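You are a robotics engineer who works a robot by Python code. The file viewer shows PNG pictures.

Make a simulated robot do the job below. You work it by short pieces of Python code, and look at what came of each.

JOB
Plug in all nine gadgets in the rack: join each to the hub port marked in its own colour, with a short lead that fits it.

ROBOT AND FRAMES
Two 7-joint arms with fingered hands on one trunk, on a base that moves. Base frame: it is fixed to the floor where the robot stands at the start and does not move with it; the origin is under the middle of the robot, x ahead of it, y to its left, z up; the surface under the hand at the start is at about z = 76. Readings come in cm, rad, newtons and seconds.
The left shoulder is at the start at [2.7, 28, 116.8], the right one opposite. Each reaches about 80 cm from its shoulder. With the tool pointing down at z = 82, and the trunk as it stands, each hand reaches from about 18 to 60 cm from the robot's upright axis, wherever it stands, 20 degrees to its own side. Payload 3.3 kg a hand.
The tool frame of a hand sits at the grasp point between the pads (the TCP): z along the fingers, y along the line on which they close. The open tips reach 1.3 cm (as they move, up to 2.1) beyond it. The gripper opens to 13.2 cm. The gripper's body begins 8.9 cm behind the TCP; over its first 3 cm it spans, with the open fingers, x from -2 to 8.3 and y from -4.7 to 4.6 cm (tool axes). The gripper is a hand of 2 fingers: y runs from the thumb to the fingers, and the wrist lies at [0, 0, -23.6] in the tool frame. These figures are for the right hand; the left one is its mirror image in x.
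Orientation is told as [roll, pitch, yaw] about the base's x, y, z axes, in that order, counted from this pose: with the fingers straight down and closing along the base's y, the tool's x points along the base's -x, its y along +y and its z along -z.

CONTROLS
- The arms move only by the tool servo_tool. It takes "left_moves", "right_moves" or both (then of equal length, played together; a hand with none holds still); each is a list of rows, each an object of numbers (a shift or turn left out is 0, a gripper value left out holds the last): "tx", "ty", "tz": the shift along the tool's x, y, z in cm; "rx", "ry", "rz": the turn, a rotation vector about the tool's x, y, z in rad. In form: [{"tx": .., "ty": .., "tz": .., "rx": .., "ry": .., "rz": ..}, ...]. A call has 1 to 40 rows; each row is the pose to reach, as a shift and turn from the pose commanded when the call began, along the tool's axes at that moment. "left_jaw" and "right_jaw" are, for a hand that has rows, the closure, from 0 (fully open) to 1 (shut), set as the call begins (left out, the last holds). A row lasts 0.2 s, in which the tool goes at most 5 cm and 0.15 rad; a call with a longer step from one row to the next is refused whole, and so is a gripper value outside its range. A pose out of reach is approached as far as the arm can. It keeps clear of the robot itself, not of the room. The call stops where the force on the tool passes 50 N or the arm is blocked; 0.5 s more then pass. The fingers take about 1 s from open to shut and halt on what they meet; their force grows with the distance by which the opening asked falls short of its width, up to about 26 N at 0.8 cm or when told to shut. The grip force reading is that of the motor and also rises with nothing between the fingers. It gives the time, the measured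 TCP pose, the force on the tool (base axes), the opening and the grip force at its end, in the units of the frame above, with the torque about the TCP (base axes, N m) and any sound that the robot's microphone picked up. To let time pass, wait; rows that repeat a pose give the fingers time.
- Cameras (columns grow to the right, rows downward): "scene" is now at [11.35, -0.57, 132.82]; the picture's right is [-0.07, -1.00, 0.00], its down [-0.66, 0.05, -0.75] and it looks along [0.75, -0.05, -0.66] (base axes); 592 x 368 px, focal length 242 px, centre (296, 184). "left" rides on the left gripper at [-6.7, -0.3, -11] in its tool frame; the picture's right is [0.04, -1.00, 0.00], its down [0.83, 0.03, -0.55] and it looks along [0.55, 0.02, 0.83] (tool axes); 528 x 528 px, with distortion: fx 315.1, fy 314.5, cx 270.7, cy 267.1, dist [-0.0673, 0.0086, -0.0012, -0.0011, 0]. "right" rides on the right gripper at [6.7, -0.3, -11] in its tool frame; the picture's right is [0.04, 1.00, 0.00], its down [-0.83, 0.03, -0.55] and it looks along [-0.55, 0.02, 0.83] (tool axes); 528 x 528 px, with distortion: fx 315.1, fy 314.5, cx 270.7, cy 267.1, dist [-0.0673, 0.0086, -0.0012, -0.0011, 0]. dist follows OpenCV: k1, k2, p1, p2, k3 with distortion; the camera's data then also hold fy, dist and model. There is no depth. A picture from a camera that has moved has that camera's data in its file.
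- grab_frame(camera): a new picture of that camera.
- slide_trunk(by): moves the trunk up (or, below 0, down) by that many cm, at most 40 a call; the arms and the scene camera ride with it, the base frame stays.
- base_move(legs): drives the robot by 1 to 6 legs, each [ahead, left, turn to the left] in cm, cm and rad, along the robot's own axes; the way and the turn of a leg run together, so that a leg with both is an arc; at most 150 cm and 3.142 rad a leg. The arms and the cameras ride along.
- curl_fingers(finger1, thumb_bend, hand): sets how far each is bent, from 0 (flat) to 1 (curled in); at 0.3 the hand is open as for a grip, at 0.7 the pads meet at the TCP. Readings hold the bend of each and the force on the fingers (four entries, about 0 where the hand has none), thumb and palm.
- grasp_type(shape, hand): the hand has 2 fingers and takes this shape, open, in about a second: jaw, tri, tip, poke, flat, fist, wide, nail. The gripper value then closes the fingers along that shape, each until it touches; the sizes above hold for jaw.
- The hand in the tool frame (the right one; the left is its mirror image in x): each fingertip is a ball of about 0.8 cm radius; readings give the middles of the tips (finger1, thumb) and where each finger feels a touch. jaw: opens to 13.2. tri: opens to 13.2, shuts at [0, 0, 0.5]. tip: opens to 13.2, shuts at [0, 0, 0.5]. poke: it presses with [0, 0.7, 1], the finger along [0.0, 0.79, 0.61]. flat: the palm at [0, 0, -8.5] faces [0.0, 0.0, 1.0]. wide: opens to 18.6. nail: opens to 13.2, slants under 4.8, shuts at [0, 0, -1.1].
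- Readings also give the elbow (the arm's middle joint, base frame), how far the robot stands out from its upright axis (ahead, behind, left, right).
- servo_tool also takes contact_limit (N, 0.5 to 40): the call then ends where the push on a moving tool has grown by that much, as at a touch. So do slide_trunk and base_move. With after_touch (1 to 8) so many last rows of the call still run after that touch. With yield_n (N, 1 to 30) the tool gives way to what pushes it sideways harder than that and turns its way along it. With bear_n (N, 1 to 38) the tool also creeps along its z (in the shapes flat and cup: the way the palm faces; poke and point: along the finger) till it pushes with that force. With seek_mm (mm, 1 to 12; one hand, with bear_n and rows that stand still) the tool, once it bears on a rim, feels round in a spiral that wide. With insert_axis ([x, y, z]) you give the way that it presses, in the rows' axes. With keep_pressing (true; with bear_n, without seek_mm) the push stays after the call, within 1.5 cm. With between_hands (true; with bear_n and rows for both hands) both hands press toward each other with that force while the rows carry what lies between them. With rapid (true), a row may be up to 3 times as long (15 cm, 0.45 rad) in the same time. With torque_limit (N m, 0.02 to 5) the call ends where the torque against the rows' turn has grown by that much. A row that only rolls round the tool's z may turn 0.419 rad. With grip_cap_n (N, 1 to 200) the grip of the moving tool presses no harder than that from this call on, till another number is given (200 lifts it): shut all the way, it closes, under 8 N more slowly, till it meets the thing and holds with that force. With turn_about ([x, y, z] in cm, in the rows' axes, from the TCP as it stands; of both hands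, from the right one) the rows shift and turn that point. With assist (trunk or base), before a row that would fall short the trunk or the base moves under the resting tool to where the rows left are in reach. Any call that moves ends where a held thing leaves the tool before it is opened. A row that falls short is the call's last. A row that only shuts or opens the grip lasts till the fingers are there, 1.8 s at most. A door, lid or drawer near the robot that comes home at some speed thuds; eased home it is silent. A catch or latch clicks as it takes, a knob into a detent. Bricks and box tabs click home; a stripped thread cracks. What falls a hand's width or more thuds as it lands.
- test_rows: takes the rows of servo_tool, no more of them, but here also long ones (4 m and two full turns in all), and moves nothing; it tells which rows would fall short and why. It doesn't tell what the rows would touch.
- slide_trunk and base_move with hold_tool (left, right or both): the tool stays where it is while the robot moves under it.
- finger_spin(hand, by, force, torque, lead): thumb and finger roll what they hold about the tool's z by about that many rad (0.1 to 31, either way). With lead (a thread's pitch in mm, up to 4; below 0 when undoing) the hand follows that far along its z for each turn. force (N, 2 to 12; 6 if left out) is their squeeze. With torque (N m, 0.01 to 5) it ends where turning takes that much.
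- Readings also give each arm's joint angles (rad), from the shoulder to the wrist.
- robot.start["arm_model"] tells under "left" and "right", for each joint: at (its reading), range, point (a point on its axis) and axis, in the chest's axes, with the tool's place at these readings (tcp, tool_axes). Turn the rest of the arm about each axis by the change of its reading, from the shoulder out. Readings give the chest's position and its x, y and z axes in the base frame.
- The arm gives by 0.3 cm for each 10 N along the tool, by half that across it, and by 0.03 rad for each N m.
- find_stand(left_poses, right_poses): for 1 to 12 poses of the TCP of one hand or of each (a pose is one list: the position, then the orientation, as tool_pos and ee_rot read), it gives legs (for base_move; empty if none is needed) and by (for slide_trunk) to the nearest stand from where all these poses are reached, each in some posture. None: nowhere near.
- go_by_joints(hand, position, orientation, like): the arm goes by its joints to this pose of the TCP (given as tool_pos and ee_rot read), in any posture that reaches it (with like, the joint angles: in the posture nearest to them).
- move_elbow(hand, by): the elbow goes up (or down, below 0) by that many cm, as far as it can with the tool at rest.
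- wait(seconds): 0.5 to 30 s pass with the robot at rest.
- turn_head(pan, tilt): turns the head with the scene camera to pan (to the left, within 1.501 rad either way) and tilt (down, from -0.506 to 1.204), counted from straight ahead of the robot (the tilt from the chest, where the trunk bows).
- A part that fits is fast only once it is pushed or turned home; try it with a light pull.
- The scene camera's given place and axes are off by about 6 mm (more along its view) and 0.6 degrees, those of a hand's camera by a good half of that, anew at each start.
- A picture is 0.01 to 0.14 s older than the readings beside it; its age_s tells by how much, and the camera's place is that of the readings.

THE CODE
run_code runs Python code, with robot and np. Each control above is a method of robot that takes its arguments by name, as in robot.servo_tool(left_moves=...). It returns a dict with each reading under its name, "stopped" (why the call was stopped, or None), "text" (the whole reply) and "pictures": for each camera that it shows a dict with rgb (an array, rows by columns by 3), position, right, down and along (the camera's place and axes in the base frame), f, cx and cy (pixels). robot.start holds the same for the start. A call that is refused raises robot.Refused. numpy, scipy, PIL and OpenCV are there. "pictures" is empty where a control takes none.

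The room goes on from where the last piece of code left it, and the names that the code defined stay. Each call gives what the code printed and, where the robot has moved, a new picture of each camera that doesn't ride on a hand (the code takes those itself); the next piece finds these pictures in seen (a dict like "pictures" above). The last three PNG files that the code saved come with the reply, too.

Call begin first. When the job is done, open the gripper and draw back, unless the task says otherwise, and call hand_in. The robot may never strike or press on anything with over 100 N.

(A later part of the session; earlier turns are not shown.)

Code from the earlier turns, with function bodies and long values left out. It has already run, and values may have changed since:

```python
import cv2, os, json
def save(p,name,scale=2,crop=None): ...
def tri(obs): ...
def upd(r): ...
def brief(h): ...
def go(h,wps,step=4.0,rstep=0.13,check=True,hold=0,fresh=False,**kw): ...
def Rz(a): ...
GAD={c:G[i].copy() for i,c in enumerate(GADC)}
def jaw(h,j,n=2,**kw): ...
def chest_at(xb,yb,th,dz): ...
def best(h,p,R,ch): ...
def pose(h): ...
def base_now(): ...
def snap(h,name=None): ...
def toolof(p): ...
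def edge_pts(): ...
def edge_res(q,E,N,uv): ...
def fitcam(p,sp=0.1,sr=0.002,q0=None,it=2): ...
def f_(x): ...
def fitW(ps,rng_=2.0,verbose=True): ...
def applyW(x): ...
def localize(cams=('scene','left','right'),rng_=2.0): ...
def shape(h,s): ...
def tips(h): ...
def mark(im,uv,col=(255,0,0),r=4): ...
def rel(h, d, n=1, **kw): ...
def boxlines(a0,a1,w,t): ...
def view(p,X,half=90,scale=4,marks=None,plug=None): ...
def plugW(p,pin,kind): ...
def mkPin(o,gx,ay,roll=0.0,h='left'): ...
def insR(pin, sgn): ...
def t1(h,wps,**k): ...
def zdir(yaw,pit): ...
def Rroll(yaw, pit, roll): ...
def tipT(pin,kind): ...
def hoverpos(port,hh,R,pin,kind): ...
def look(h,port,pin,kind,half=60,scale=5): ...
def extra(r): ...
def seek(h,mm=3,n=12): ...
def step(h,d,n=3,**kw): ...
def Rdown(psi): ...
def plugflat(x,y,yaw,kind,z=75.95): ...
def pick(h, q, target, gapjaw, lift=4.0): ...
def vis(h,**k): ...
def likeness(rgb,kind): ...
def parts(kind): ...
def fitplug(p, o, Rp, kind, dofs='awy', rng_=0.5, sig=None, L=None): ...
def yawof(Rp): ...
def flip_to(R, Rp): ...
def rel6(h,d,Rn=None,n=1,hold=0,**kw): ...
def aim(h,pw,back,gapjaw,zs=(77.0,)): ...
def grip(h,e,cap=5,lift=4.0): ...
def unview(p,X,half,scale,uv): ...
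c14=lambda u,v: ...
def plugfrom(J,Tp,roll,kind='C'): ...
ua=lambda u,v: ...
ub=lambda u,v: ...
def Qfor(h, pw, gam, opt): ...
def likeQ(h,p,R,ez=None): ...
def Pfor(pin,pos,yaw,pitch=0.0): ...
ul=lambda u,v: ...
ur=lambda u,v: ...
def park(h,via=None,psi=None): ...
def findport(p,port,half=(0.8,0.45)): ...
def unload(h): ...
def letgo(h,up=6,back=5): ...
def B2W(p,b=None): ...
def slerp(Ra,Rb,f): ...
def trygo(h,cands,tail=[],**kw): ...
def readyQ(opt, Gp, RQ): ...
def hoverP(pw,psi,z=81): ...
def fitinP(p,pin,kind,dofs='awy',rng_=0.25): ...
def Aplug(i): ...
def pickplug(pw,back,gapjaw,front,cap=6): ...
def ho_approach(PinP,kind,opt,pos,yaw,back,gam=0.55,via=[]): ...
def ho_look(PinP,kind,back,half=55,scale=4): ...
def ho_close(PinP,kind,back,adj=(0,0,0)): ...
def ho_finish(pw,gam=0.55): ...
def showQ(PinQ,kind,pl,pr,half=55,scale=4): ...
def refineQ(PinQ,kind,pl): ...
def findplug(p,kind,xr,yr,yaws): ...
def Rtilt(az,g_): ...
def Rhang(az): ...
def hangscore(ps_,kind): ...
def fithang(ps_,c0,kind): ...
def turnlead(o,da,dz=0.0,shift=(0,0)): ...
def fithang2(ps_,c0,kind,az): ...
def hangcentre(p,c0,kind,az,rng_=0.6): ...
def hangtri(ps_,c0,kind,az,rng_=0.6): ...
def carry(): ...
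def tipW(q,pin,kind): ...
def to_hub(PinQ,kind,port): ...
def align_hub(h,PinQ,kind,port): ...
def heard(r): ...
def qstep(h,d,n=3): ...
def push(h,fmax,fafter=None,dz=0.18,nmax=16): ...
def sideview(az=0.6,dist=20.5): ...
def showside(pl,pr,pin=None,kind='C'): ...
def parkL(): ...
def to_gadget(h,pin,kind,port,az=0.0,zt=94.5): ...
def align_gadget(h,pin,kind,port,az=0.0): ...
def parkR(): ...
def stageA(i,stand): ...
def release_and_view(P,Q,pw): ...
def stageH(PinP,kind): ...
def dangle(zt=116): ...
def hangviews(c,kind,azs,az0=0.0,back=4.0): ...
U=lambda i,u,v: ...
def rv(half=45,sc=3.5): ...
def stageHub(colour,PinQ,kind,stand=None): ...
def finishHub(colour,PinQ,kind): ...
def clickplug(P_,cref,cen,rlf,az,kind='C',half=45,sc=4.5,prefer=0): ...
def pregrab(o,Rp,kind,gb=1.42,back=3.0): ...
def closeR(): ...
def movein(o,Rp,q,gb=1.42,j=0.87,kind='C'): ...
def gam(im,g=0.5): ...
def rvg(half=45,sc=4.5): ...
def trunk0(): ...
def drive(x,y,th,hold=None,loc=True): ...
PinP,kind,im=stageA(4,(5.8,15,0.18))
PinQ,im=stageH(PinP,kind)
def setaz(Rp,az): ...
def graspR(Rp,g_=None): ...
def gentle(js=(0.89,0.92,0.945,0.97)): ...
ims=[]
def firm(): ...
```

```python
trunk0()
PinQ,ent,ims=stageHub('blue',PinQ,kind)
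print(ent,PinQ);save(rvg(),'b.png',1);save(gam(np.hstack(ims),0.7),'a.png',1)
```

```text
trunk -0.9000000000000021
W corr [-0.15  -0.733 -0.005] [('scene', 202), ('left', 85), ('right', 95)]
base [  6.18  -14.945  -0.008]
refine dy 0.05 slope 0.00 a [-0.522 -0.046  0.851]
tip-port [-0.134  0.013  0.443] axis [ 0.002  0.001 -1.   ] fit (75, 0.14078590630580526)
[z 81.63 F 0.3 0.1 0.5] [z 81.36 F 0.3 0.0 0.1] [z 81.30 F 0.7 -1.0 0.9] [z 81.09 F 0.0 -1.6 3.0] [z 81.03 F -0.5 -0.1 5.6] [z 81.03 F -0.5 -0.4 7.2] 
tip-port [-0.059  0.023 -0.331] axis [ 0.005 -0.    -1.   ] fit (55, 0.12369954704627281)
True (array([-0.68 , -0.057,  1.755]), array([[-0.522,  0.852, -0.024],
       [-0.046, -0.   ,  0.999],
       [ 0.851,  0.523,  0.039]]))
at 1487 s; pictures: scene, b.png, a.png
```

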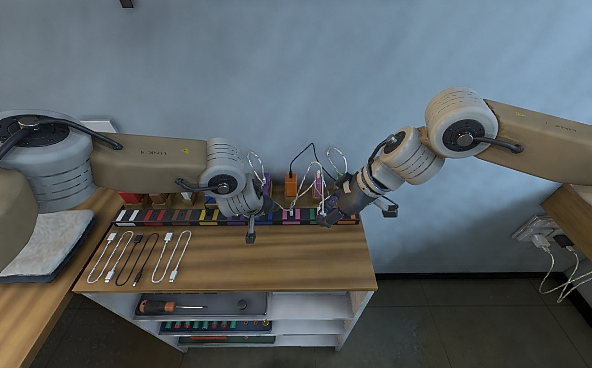

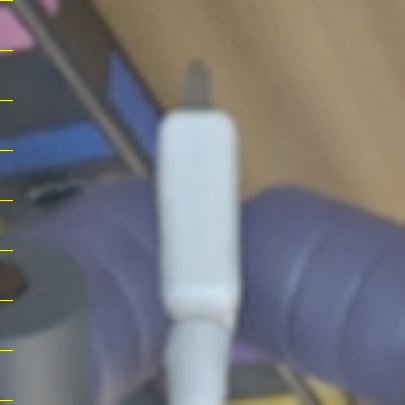

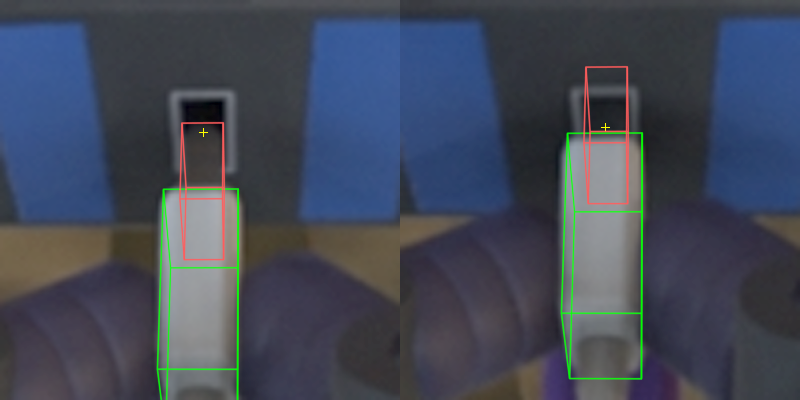

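```python
ok,im=finishHub('blue',PinQ,kind);print(ok);save(gam(im,0.7),'b.png',1)
if ok:
    pl,pr=sideview()
    PinR=mkPin([0.95,-0.12,1.6],0.6,0.0,h='right')
    save(gam(showside(pl,pr,PinR,'C'),0.7),'a.png',1)
```

```text
[z 80.98 F -0.2 -0.4 8.2] [z 80.83 F -1.0 0.2 11.6] [z 80.80 F -0.3 0.4 13.7] [z 80.39 F -0.7 0.2 9.9 ['heard: snap']] [z 80.36 F -0.1 1.6 13.1] [z 80.40 F -0.2 0.8 17.1] 
tip-port [ 0.012  0.006 -1.013] axis [ 0.01  -0.002 -1.   ] fit (58, 0.15101417527760178)
step [0.  0.  0.8] pos [59.036 -5.495 80.36 ] F [1.04, -1.77, 1.13] M [-0.04, -0.01, 0.01] [] 
left t 1498.2 pos [54.96, -4.03, 90.38] rot [0.055, 0.553, -3.095] F [-0.1, -0.9, -0.1] gap 2.39 gf 0.1 stop None
True
at 1504 s; pictures: scene, b.png, a.png
```

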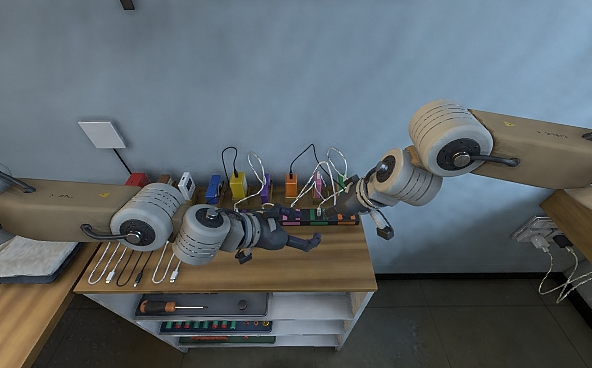

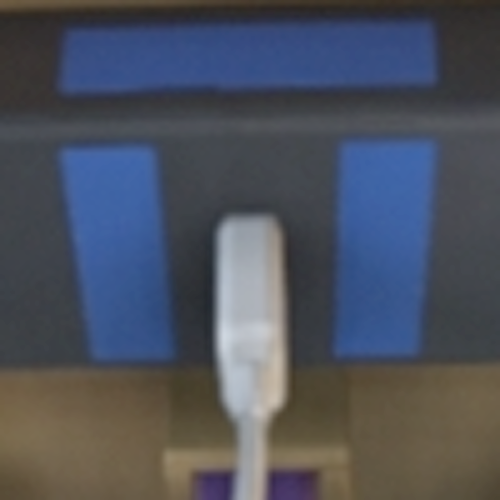

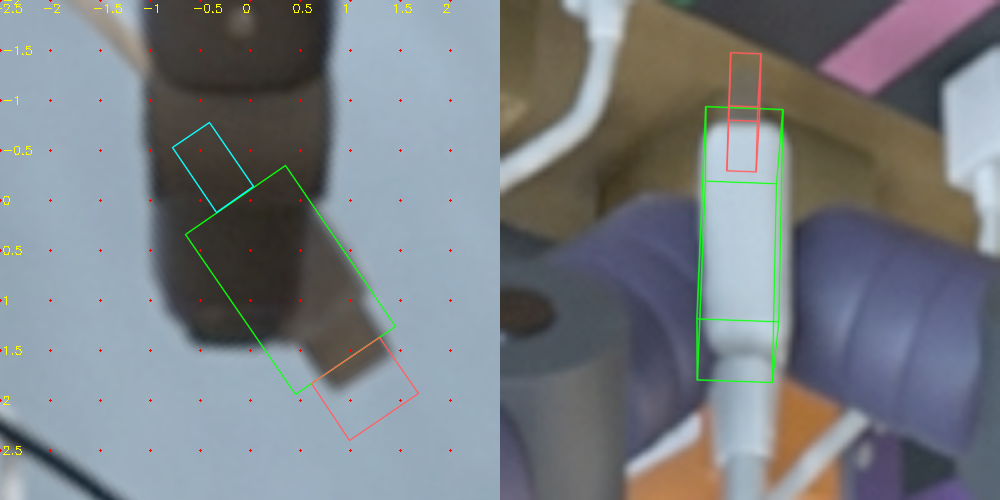

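```python
PinR=mkPin([0.92,-0.11,1.3],0.57,-0.01,h='right')
im0=showside(pl,pr,PinR,'C')
parkL()
p_,R_=pose('right');assert trygo('right',[[(p_+[0,2,6],R_),(np.array([51,-12,97.]),R_)]],step=2)
port=GAD['blue'];drive(7,port[1]+9.0,0,hold='right')
print(pose('right')[0])
save(gam(im0,0.7),'b.png',1)
```

```text
W corr [ 0.165  0.022 -0.001] [('scene', 216), ('left', 157), ('right', 205)]
base [ 7.139 18.141 -0.016]
[ 50.688 -13.163  96.83 ]
at 1518 s; pictures: scene, b.png
```

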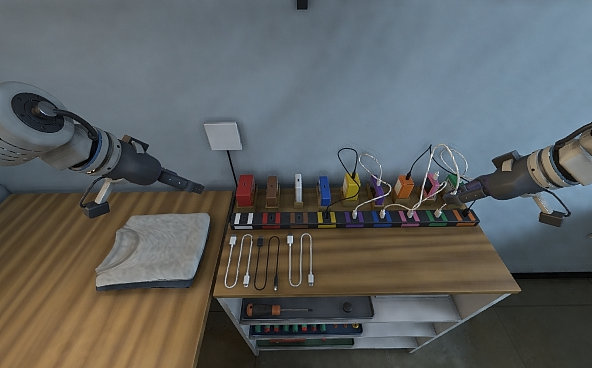

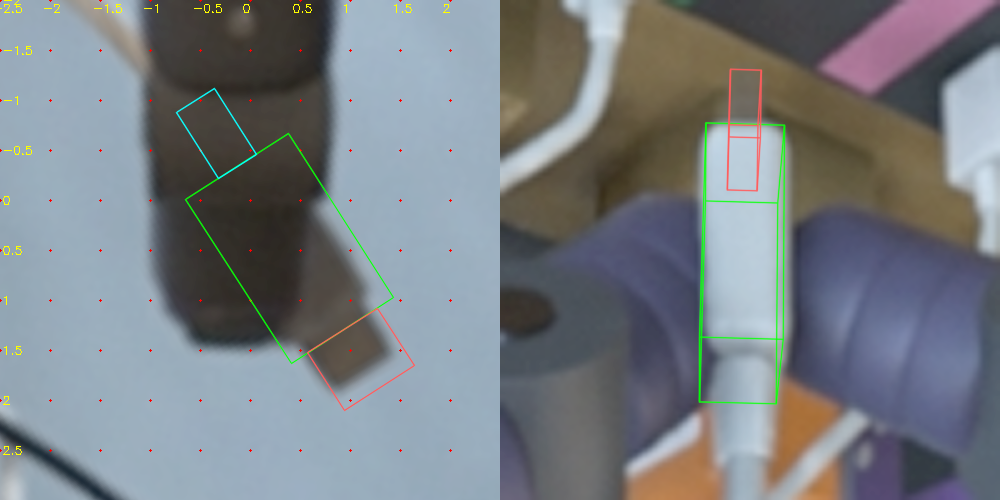

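```python
RI=insR(PinR,1)
assert trygo('right',[[(np.array([53,2,96.]),slerp(pose('right')[1],RI,0.7)),(np.array([57,9,95.]),RI)]],step=2,rstep=0.1)
s0=snap('scene')
to_gadget('right',PinR,'C',port,az=0,zt=93)
q=snap('right');save(view(s0,[58,2,88],70,5),'b.png',1);save(np.hstack([view(q,port+[0,0,0.7],66,4,[(port,(255,255,0))],plugW(q,PinR,'C')),q['rgb']]),'a.png',1)
```

```text
at 1525 s; pictures: scene, b.png, a.png
```

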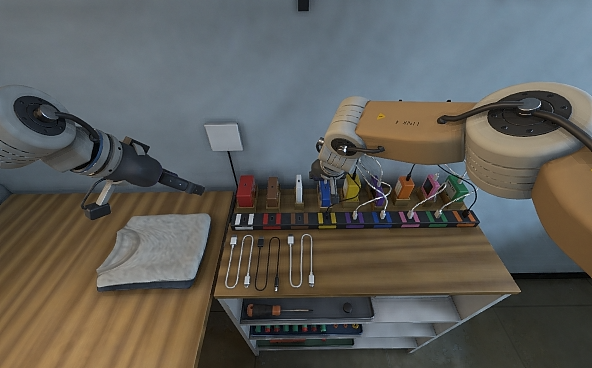

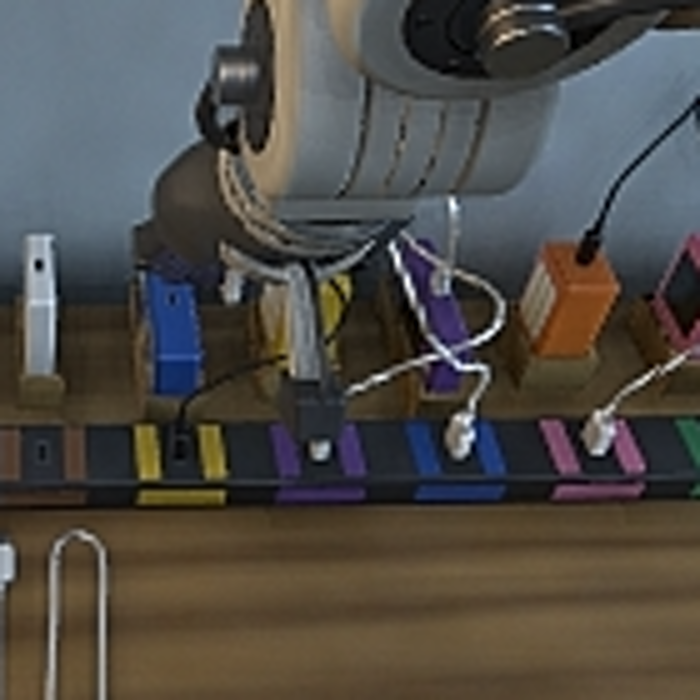

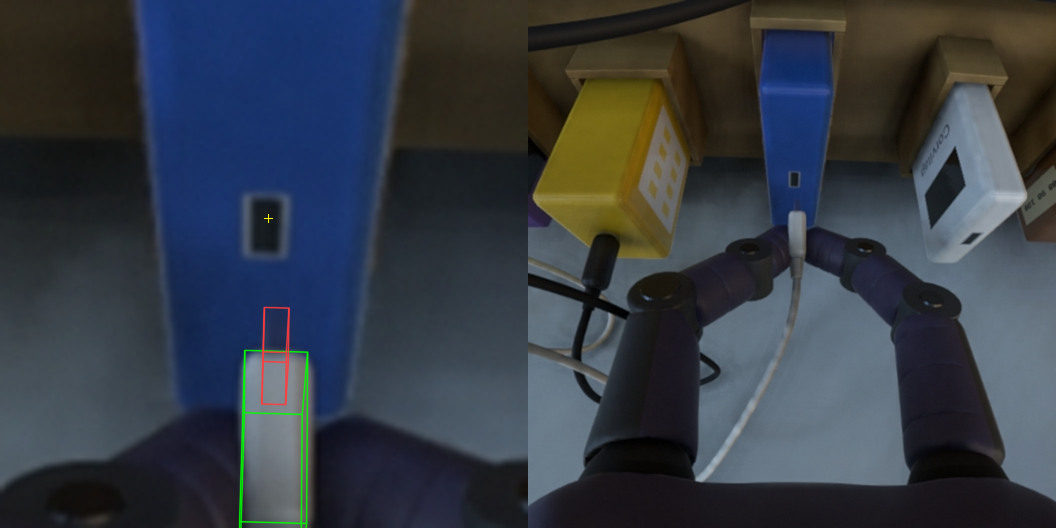

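```python
Xp,im=align_gadget('right',PinR,'C',port)
q=snap('right');d=tipW(q,PinR,'C')-Xp
if np.linalg.norm(d[:2])>0.07: rel('right',[-d[0],-d[1],0],hold=3)
push('right',5)
q=snap('right');print(tipW(q,PinR,'C')-Xp)
save(np.hstack([im,view(q,Xp+[0,0,0.7],50,4)]),'a.png',1)
```

```text
port [ 0.06  -0.029  0.074] (np.float64(0.96), np.float64(0.32))
port [0.06  0.068 0.076] (np.float64(0.94), np.float64(0.32))
tip-port [-0.097 -0.087  0.332]
[z 84.96 F 0.4 -0.3 -0.1] [z 84.71 F -0.1 0.1 1.9] [z 84.63 F 0.2 -0.7 3.5] [z 84.50 F 0.0 -0.4 5.8] 
[ 0.164  0.015 -0.104]
at 1530 s; pictures: scene, a.png
```

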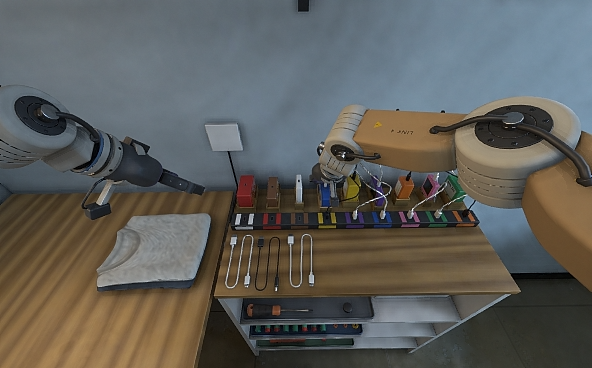

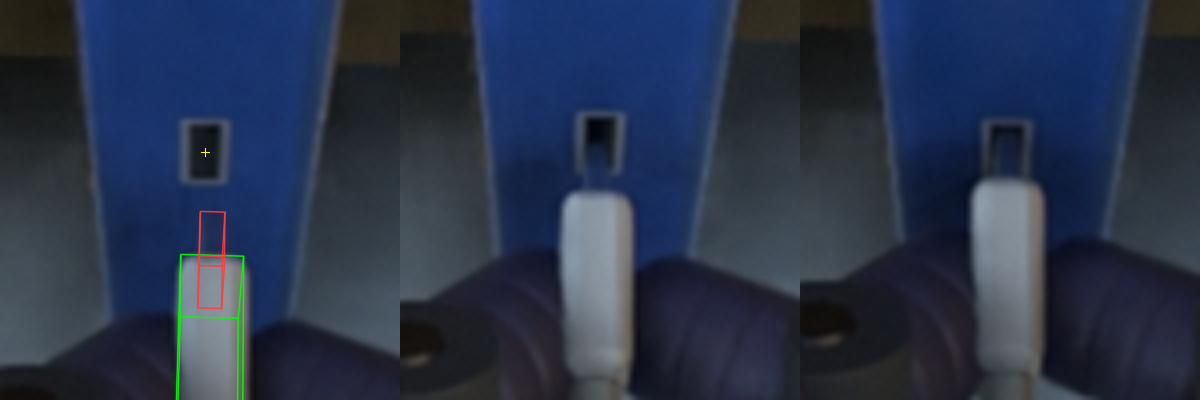

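```python
sn=push('right',13,14)
q=snap('right');print(sn,tipW(q,PinR,'C')-Xp)
r=upd(robot.wait(seconds=0.5));print(r.get('right_touch'),r['right_finger forces'],r['right_finger_gap'])
save(gam(np.hstack([view(q,Xp+[0,0,0.7],50,4,None,plugW(q,PinR,'C')),view(q,Xp+[0,0,0.7],50,4)]),0.7),'a.png',1)
```

```text
[z 84.50 F 0.6 -0.3 7.9] [z 84.38 F 0.4 -0.4 9.0] [z 84.25 F 1.3 -0.0 10.8] [z 84.10 F 0.3 -1.4 9.6 ['heard: snap']] [z 84.07 F -0.1 -1.4 12.0] [z 84.06 F 1.1 -0.8 14.4] 
True [ 0.041  0.061 -0.681]
[[-0.04, 0.2, 0.4], [0.0, -0.53, 0.48]] [21.5, 0.0, 0.1, 0.0, 25.1, 0.1] 0.27
at 1535 s; pictures: scene, a.png
```

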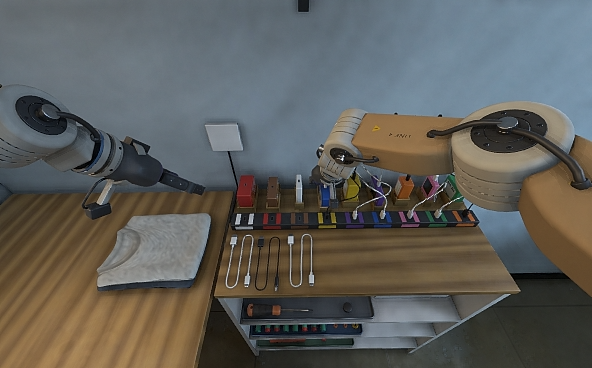

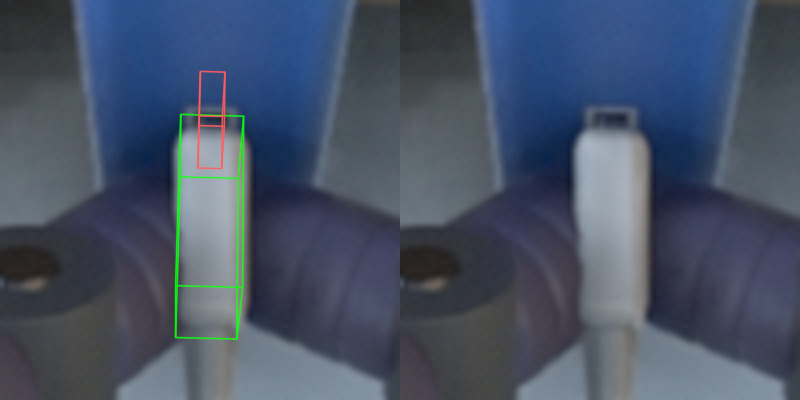

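```python
def repush(h,up=0.45,dx=0.0,f=13,jo=0.89):
    unload(h);jaw(h,jo,n=3)
    rel(h,[dx,0,up],n=2,hold=2)
    r=jaw(h,1.0,n=4,grip_cap_n=5);r=jaw(h,1.0,n=3,grip_cap_n=200);print(r[h+'_finger_gap'],r.get(h+'_touch'),r[h+'_finger forces'])
    q0=snap(h);z0_=pose(h)[0][2]
    push(h,f);print('sank',z0_-pose(h)[0][2])
    return q0,snap(h)
q0,q=repush('right',0.45,-0.25)
save(gam(np.hstack([view(q0,Xp+[0,0,0.7],50,4),view(q,Xp+[0,0,0.7],50,4)]),0.7),'a.png',1)
```

```text
step [0.    0.    0.722] pos [67.677 10.021 84.11 ] F [0.37, -0.98, 3.88] M [-0.02, 0.02, -0.02] [] 
step [0.    0.    0.194] pos [67.515  9.924 84.27 ] F [-0.1, -0.02, 0.6] M [0.01, 0.01, 0.0] [] 
0.33 [[0.02, 0.21, 0.43], [0.02, -0.45, 0.36]] [22.9, 0.0, 0.1, 0.0, 23.3, 0.0]
[z 84.52 F 1.1 -0.6 2.6] [z 84.50 F 0.4 -1.0 5.7] [z 84.48 F 0.6 -1.3 8.3] [z 84.46 F 0.1 -1.2 10.9] [z 84.42 F 0.2 -1.2 13.5] 
sank 0.2600000000000051
at 1545 s; pictures: scene, a.png
```

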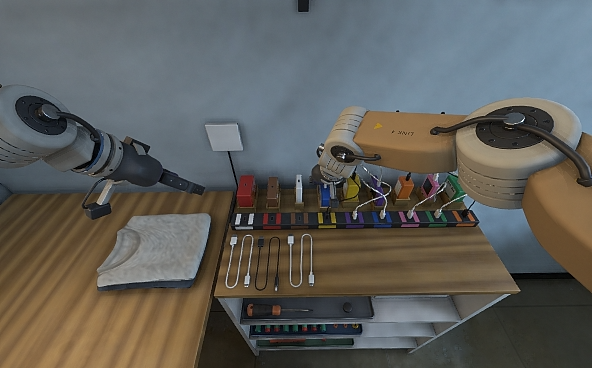

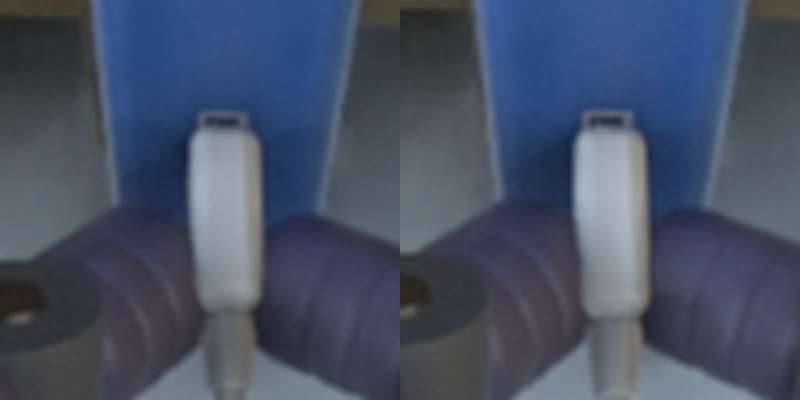

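```python
push('right',18)
q2=snap('right');unload('right');q3=snap('right')
save(gam(np.hstack([view(x,Xp+[0,0,0.3],25,8) for x in(q,q2,q3)]),0.7),'a.png',1)
```

```text
[z 84.31 F -0.5 -1.6 17.6] [z 84.28 F -1.3 -1.7 20.4] 
step [0.  0.  0.8] pos [67.397 10.026 84.52 ] F [-0.99, 0.41, 6.64] M [0.0, -0.01, 0.01] [] 
step [0.    0.    0.332] pos [67.425  9.926 84.48 ] F [-0.26, -0.41, 0.51] M [0.03, -0.02, 0.03] []
at 1548 s; pictures: scene, a.png
```

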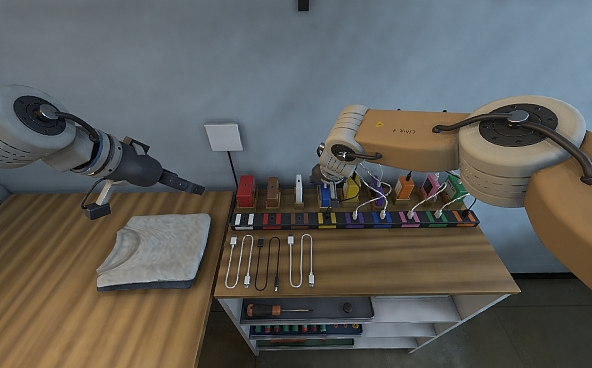

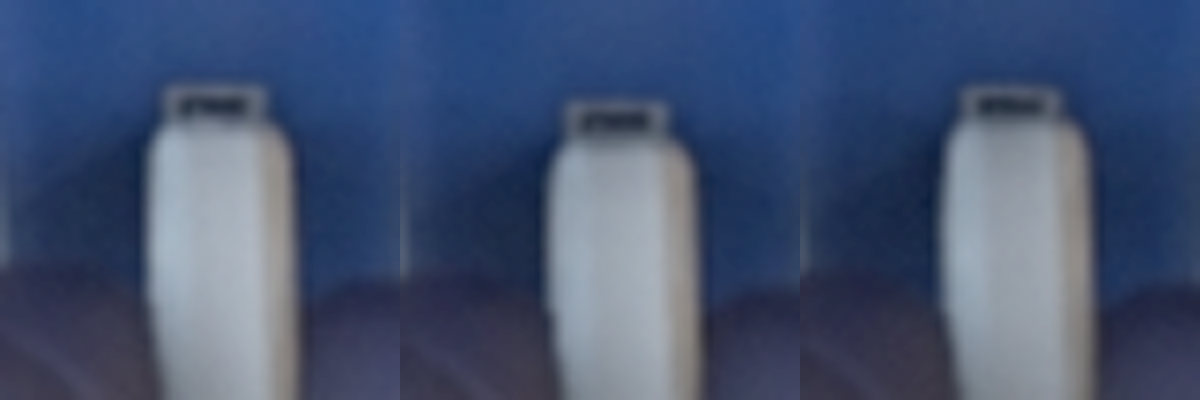

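```python
for i in range(3):
    r,F=qstep('right',[0,0,0.07])
    if F[2]<-2.2: break
q4=snap('right');print()
for i in range(2):
    r,F=qstep('right',[0,0,-0.15])
    if F[2]>3: break
def letgo(h,up=6,back=5,jo=0.82):
    unload(h);jaw(h,jo,n=3)
    p_,R=pose(h)
    go(h,[(p_-R[:,2]*2.5+[0,0,1],R),(p_-R[:,2]*back+[0,0,up],R)],step=1.2,hold=2,fresh=True,contact_limit=4);brief(h)
letgo('right',up=5,back=7,jo=0.87)
q=snap('right');s=snap('scene')
save(gam(view(q4,Xp+[0,0,0.3],25,8),0.7),'b.png',1)
save(np.hstack([q['rgb'],cv2.resize(view(s,[63,5,90],44,6),(528,528))]),'a.png',1)
```

```text
[z 84.50 F -0.4 0.0 0.3] [z 84.50 F 0.2 -0.1 0.2] [z 84.81 F 0.0 -0.1 -0.1] 
[z 84.50 F 0.1 -0.4 0.1] [z 84.47 F -0.1 -0.3 2.0] step [0.    0.    0.102] pos [67.266  9.999 84.49 ] F [0.81, -0.71, 0.23] M [-0.01, 0.0, -0.02] [] 
right t 1559.7 pos [62.64, 11.21, 95.46] rot [0.011, -0.562, 0.011] F [0.0, -0.2, 0.4] gap 1.89 gf 0.1 stop None
at 1560 s; pictures: scene, b.png, a.png
```

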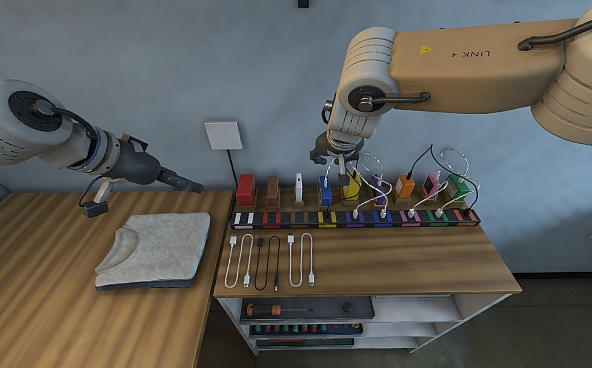

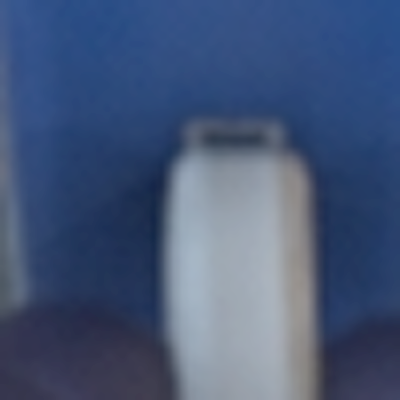

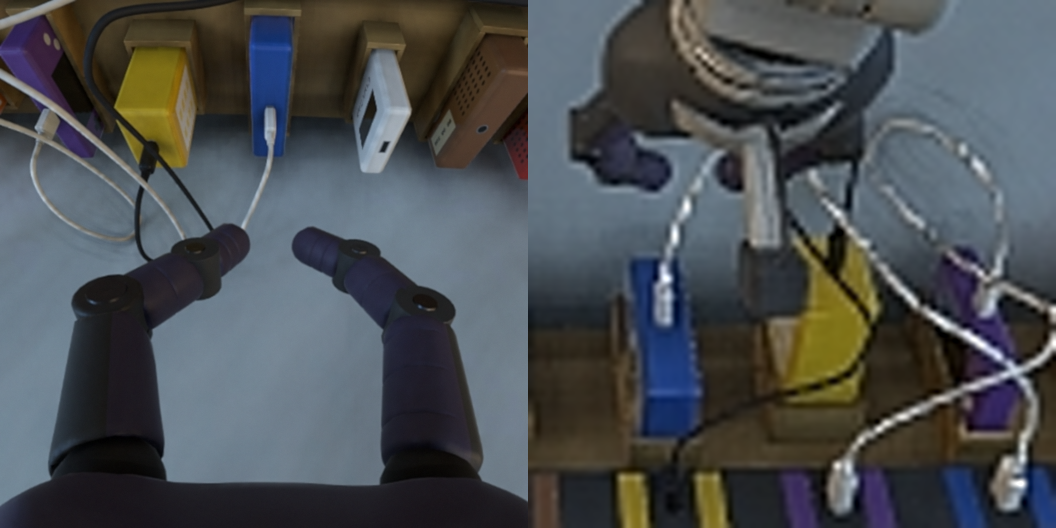

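```python
p_,R_=pose('right');assert trygo('right',[[(p_+[-4,1,3],R_)]],step=2)
parkR();trunk0()
Pn=mkPin([0.8,0,1.6],0.55,0,h='right');RI=insR(Pn,1)
for col in('white','brown','red'):
    for st in((6,19,0.15),(5.5,19,0.25),(5.5,19,0.35),(5.5,19,0.45),(5.5,19,0.55)):
        out=[]
        for hh in(-1,9):
            b=best('right',hoverpos(GAD[col],hh,RI,Pn,'C'),RI,chest_at(*st,0));out.append(b)
        print(col,st,[str(x)[:110] for x in out])
```

```text
trunk -1.3000000000000007
white (6, 19, 0.15) ['0.3229260252185284', '0.2898171775591396']
white (5.5, 19, 0.25) ['0.39886279819978215', '0.3060428562088413']
white (5.5, 19, 0.35) ['0.33370054691531914', '0.29142640286773047']
white (5.5, 19, 0.45) ['0.3070398890318229', '0.26863933795194206']
white (5.5, 19, 0.55) ['0.27731098058232373', '0.23308676249685023']
brown (6, 19, 0.15) ['0.08506428145565997', '0.08779609336399108']
brown (5.5, 19, 0.25) ['0.264787931230291', '0.20379684962739714']
brown (5.5, 19, 0.35) ['0.3953526444520711', '0.2618323776222624']
brown (5.5, 19, 0.45) ['0.4102966272675699', '0.2645995755272008']
brown (5.5, 19, 0.55) ['0.3131087718592702', '0.24942687101336514']
red (6, 19, 0.15) ['-1', '-1']
red (5.5, 19, 0.25) ['-1', '-1']
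red (5.5, 19, 0.35) ['0.11526501483000112', '0.1304059264211992']
red (5.5, 19, 0.45) ['0.31152458436529545', '0.25982183539916714']
red (5.5, 19, 0.55) ['0.431036720487668', '0.21318738989757113']
at 1564 s; pictures: scene
```

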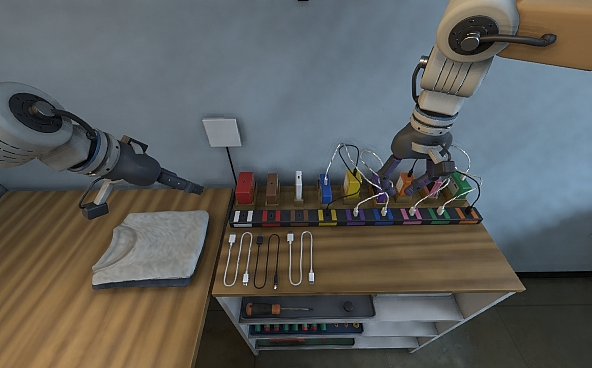

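```python
s0=snap('scene');print(s0['along'],[k for k in robot.start if 'head' in k],[robot.start[k] for k in robot.start if 'head' in k])
r=robot.wait(seconds=0.5);print({k:v for k,v in r.items() if 'head' in k})
print([l for l in r['text'].split('\n') if 'head' in l.lower()][:3])
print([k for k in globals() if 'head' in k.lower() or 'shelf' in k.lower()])
```

```text
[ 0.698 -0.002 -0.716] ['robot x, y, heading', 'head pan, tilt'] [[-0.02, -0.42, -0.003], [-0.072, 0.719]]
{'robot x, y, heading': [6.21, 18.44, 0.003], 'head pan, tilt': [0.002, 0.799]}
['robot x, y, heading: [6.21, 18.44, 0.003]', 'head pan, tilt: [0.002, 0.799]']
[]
at 1565 s; pictures: scene
```

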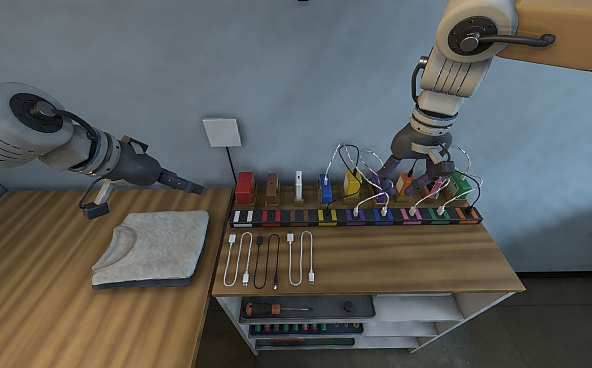

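```python
upd(robot.turn_head(pan=0.0,tilt=0.25));su=snap('scene')
upd(robot.turn_head(pan=0.0,tilt=0.8))
save(su['rgb'],'a.png',2);print(su['position'],su['along'])
```

```text
[ 20.308  18.285 137.564] [ 0.969 -0.005 -0.245]
at 1568 s; pictures: scene, a.png
```

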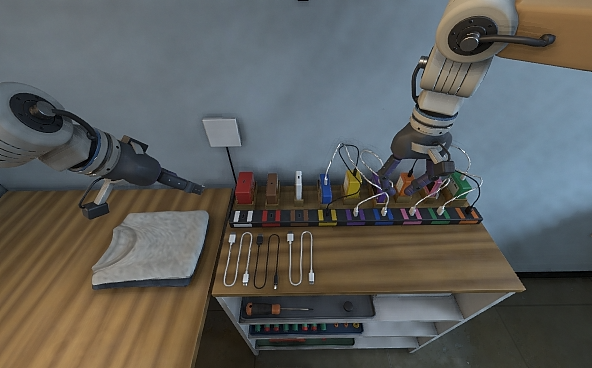

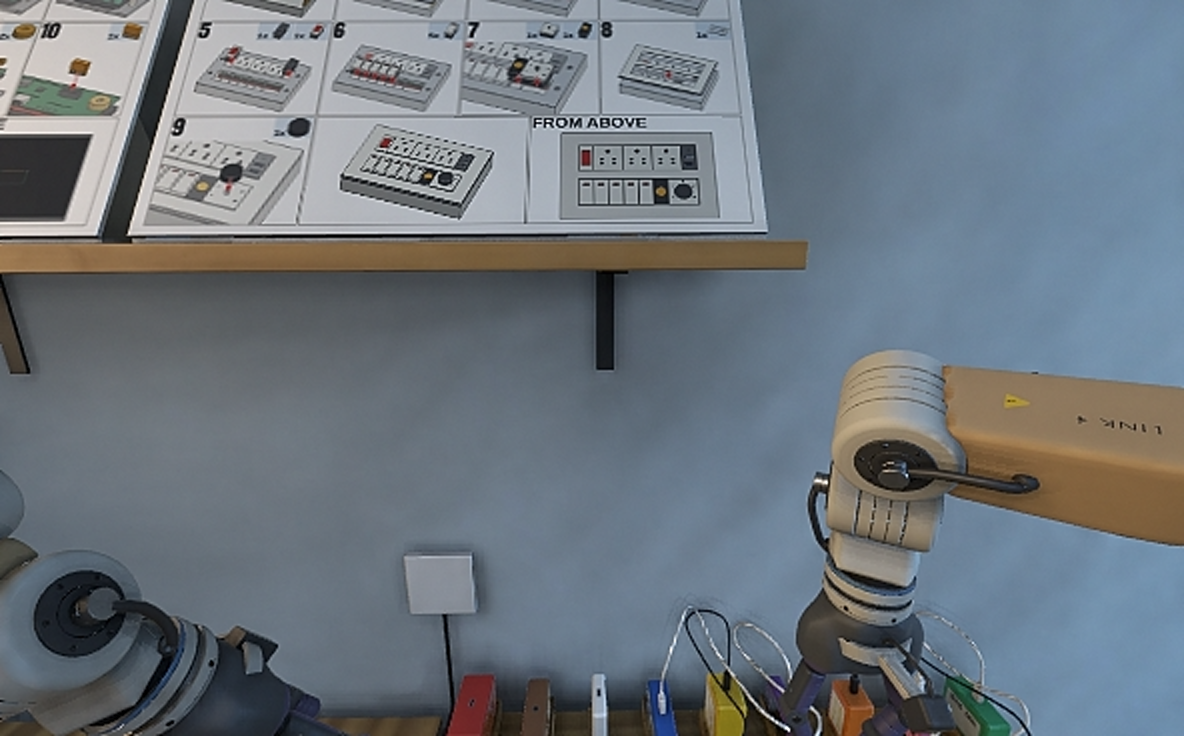

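```python
PinP,kind,im=stageA(3,(5.2,15,0.34));save(im,'a.png',1);print(kind,PinP)
```

```text
W corr [0.122 0.152 0.003] [('scene', 221), ('left', 101), ('right', 151)]
base [ 5.55  15.047  0.347]
find score 37.1 of 38.5 [54.5  19.78 76.34] 0.0
aim err [0.012 0.11 ] z 76.96 yaw err 0.010
touch z 75.70 gap 1.27 [[0.02, 0.78, -1.11], [0.08, -0.85, -1.08]] [4.4, 0.1, 0.0, 0.1, 4.4, 0.0] []
lifted gap 1.24 tips [[0.08, 1.19, -1.18], [0.05, -1.5, -1.16]] [[-0.07, 0.71, -1.09], [0.0, -0.89, -1.18]] [4.6, 0.0, 0.0, 0.0, 4.5, 0.0] []
in P [-0.567 -0.008 -0.67 ] yaw 3.12530294225271
A (array([-0.617, -0.008, -0.67 ]), array([[-1.   ,  0.016,  0.   ],
       [ 0.016,  1.   ,  0.   ],
       [ 0.   ,  0.   , -1.   ]]))
at 1587 s; pictures: scene, a.png
```

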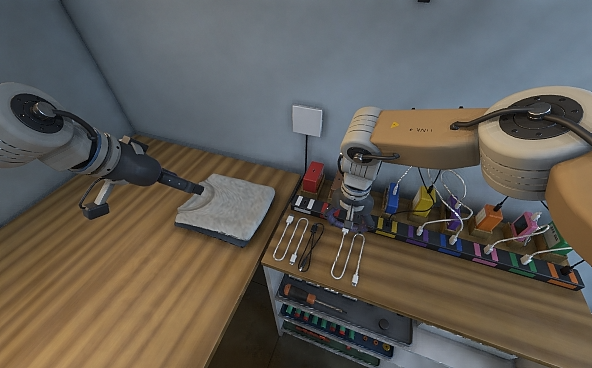

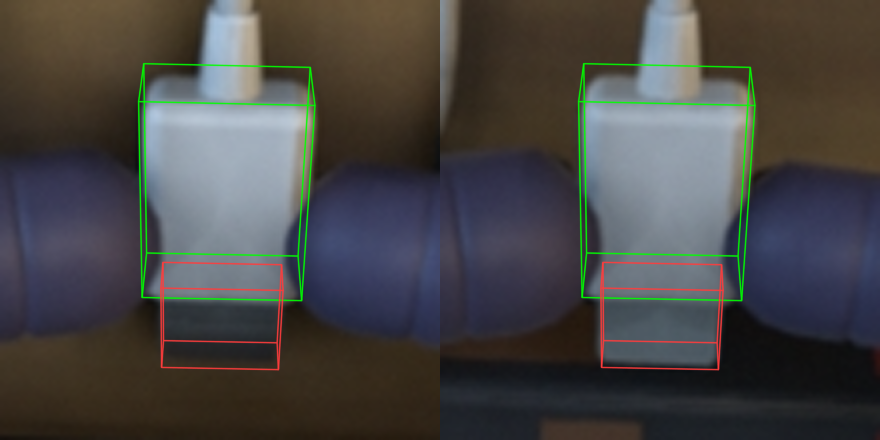

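```python
s=snap('scene');q=snap('right')
save(np.hstack([view(s,[48,24,76],53,5)[:528,:528],q['rgb']]),'a.png',1)
```

```text
at 1587 s; pictures: a.png
```

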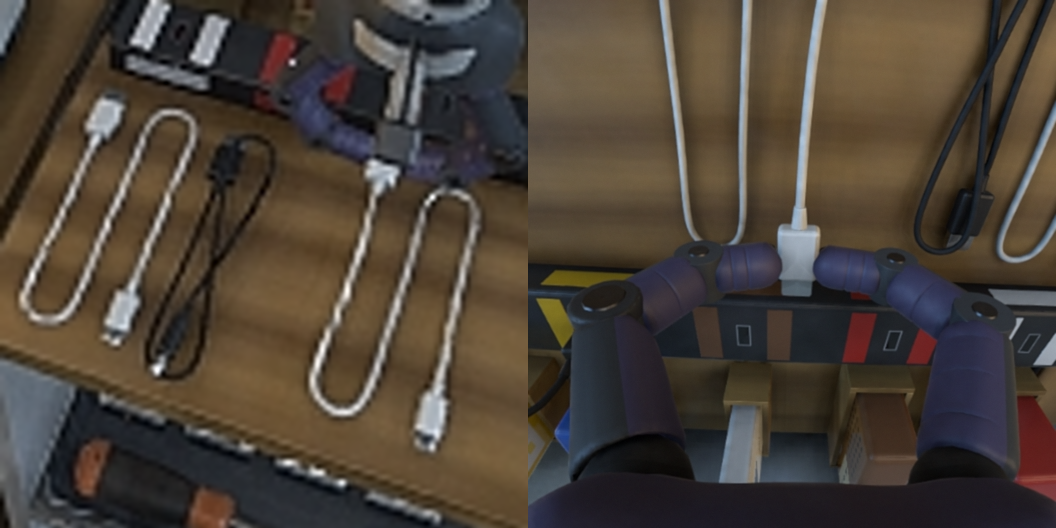

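```python
PinQ,im=stageH(PinP,kind)
save(im,'b.png',1)
print(PinQ)
if PinQ is not None:
    pc,ps=dangle()
    c0=B2W([44,-10.5,80])
    save(np.hstack([view(pc,c0,100,3),view(ps,c0,50,6)]),'a.png',1)
```

```text
grip pt rel plug [-1.416 -0.043  0.087]
Q gap 0.37 touch [[0.01, 0.43, 0.48], [-0.04, -0.26, 0.45]] [7.9, 0.1, 0.0, 0.1, 7.5, 0.0] F [0.1, -0.18, 0.1] P gap 1.23
left gap 0.49 [[-0.01, 1.01, 0.5], [0.01, -0.8, 0.39]] [[-0.03, 0.48, 0.4], [-0.02, -0.28, 0.41]] [23.8, 0.1, 0.0, 0.0, 23.8, 0.0] []
PinQ [-0.611 -0.055  1.763] gam 0.551 ay -0.031
refine dy 0.01 slope 0.00 a [-0.523 -0.031  0.852]
(array([-0.611, -0.045,  1.763]), array([[-0.523,  0.852, -0.016],
       [-0.031,  0.   ,  1.   ],
       [ 0.852,  0.523,  0.026]]))
at 1629 s; pictures: scene, b.png, a.png
```

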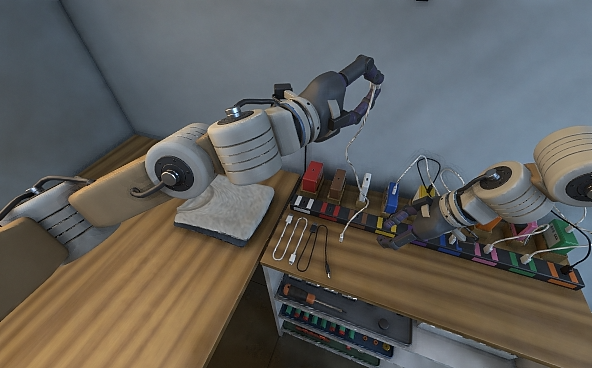

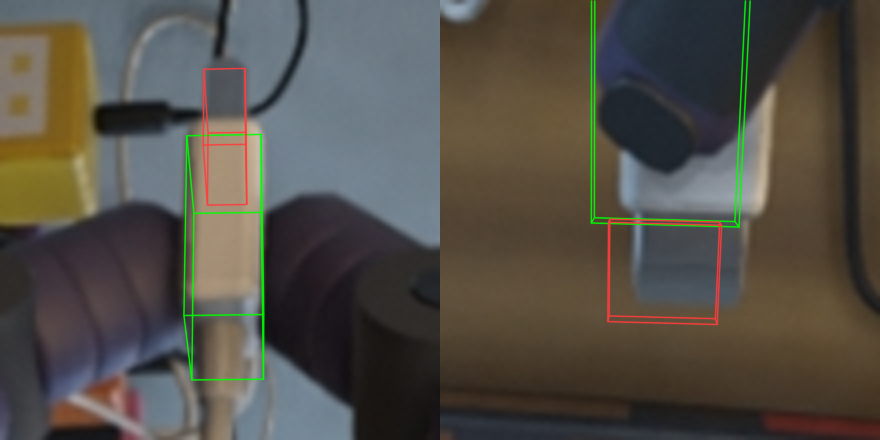

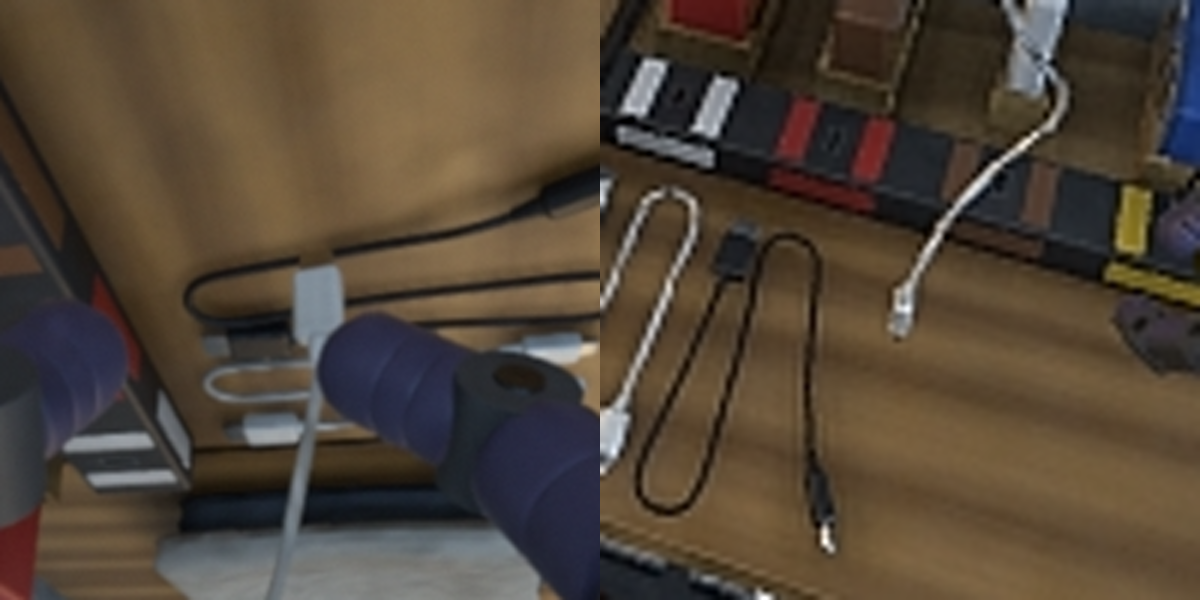

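```python
PinQ=(PinQ[0]-PinQ[1][:,1]*0.18,PinQ[1])
c,e=tri([(pc,unview(pc,c0,100,3,(319,305))),(ps,unview(ps,c0,50,6,(302,305)))]);print(c,e)
b=base_now();crel=Rz(b[2]).T@(c-[b[0],b[1],0]);print(crel)
p_,R_=pose('right');assert trygo('right',[[(B2W([37,-24,92]),R_)]],step=2.5)
drive(6,15,-0.05)
upd(robot.wait(seconds=25))
c2=B2W(crel)
P_=hangviews(c2,'C',[1.4,0.6,-0.2],back=4.5)
save(np.hstack([view(p,c2,45,4.5) for p in P_]),'b.png',1)
```

```text
[50.2   20.191 80.224] [array([-1.9,  1.7]), array([0. , 0.8])]
[ 43.733 -10.368  80.224]
W corr [-0.166 -0.38  -0.008] [('scene', 209), ('right', 151)]
base [ 6.107 15.677 -0.047]
at 1669 s; pictures: scene, b.png
```

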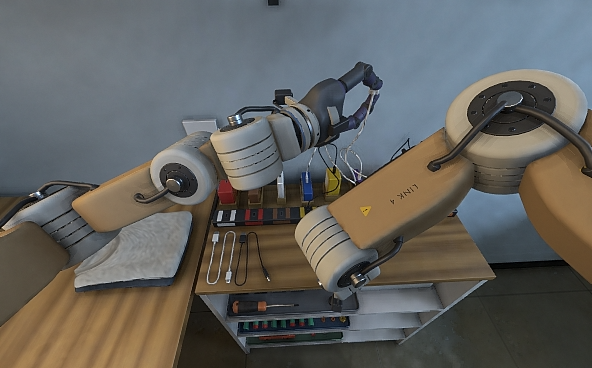

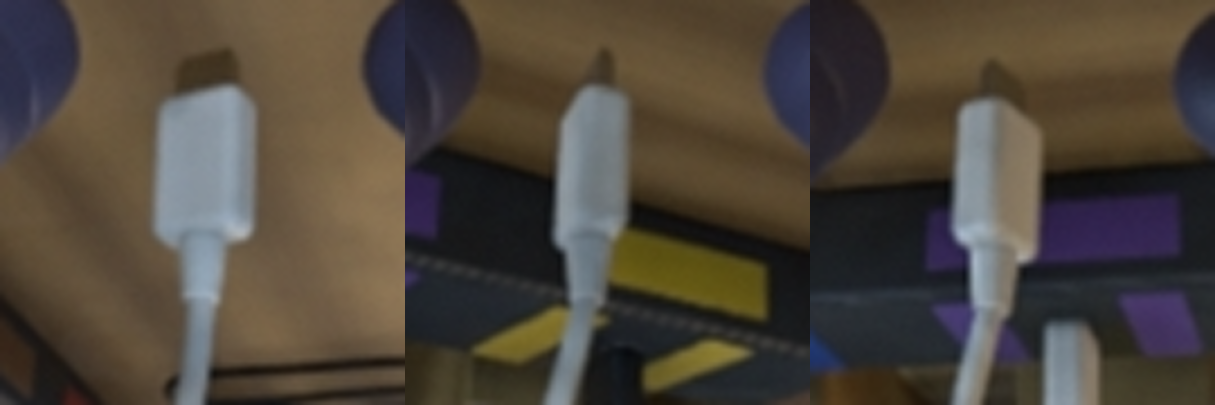

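```python
o,Rp=clickplug(P_,c2,[(205,166),(593,168),(997,181)],[(202,300),(587,300),(989,312)],0.24,kind='C',prefer=1)
save(np.hstack([view(p,c2,45,4.5,None,(o,Rp,'C')) for p in P_]),'b.png',1)
GG=0.55
q,im=pregrab(o,Rp,'C',gb=1.42,back=2.0)
q,im2=movein(o-Rp[:,1]*0.15,Rp,q,gb=1.42,j=0.86,kind='C')
upd(robot.wait(seconds=4));q=vis('right');tv,Rv=toolof(q);print(Rv.T@(o-tv))
save(np.hstack([im,view(q,o-Rp[:,0],45,4.5,None,(o,Rp,'C')),rvg()]),'a.png',1)
```

```text
[49.293  2.989 79.8  ] [array([-0.4,  0.4]), array([0.2, 0.3]), array([-0.4, -0.7])] [49.27   2.953 81.608] [array([-0.4,  0.5]), array([0.3, 0.2]), array([-0.4, -0.7])] 1.808587457789342
axis [ 0.013  0.02  -1.   ]
[]
in tool [ 0.718 -0.047  1.618]
[ 0.59  -0.049  1.699]
at 1678 s; pictures: scene, b.png, a.png
```

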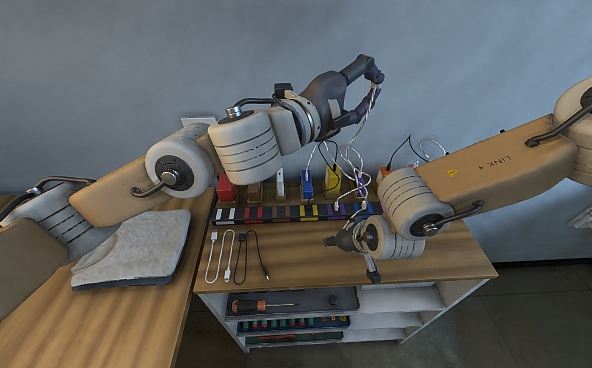

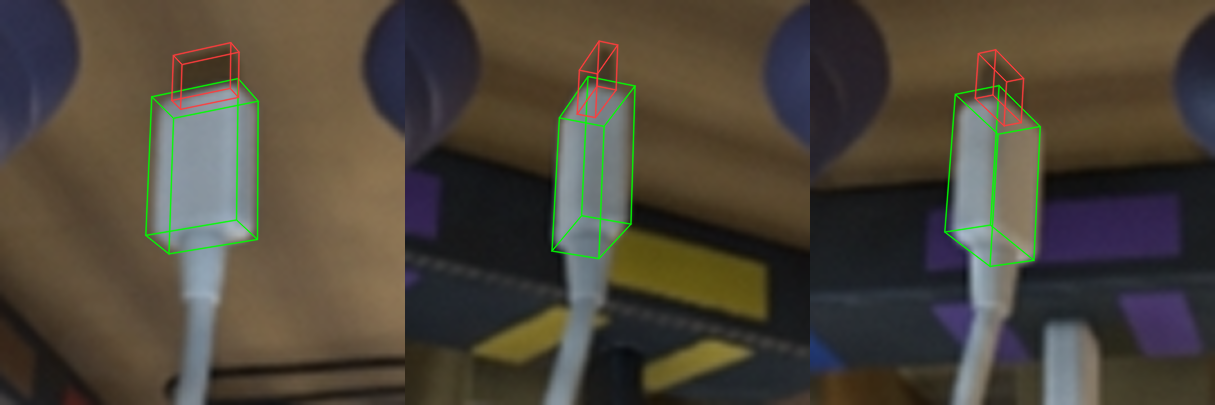

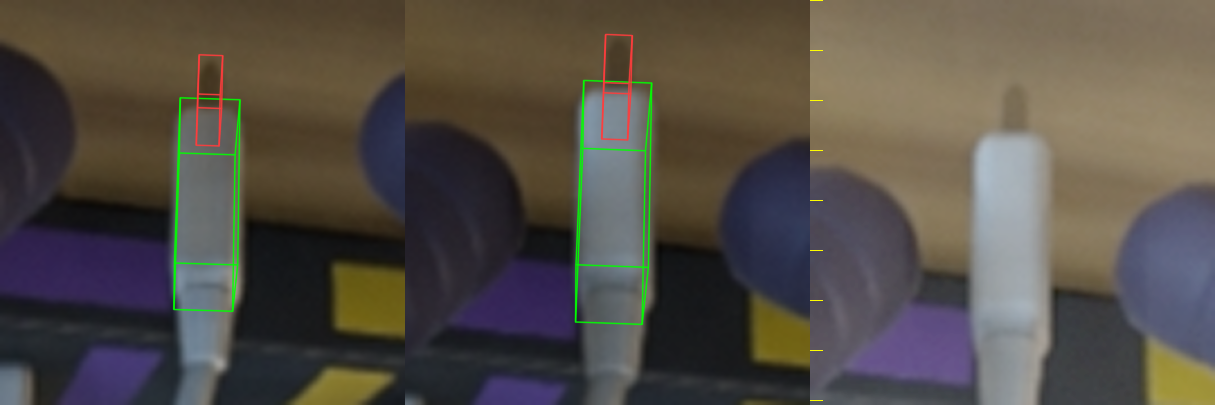

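```python
rel('right',-Rp[:,0]*0.08,hold=3)
a=gentle((0.89,0.92,0.945));upd(robot.wait(seconds=3));b=gentle((0.97,1.0))
save(np.hstack([a,b]),'a.png',1)
```

```text
0.89 1.4 0.0 0.0 None
0.92 0.85 0.0 0.0 None
0.945 0.71 0.2 0.1 None
0.97 0.47 0.1 0.0 None
1.0 0.0 0.0 0.1 None
at 1689 s; pictures: scene, a.png
```

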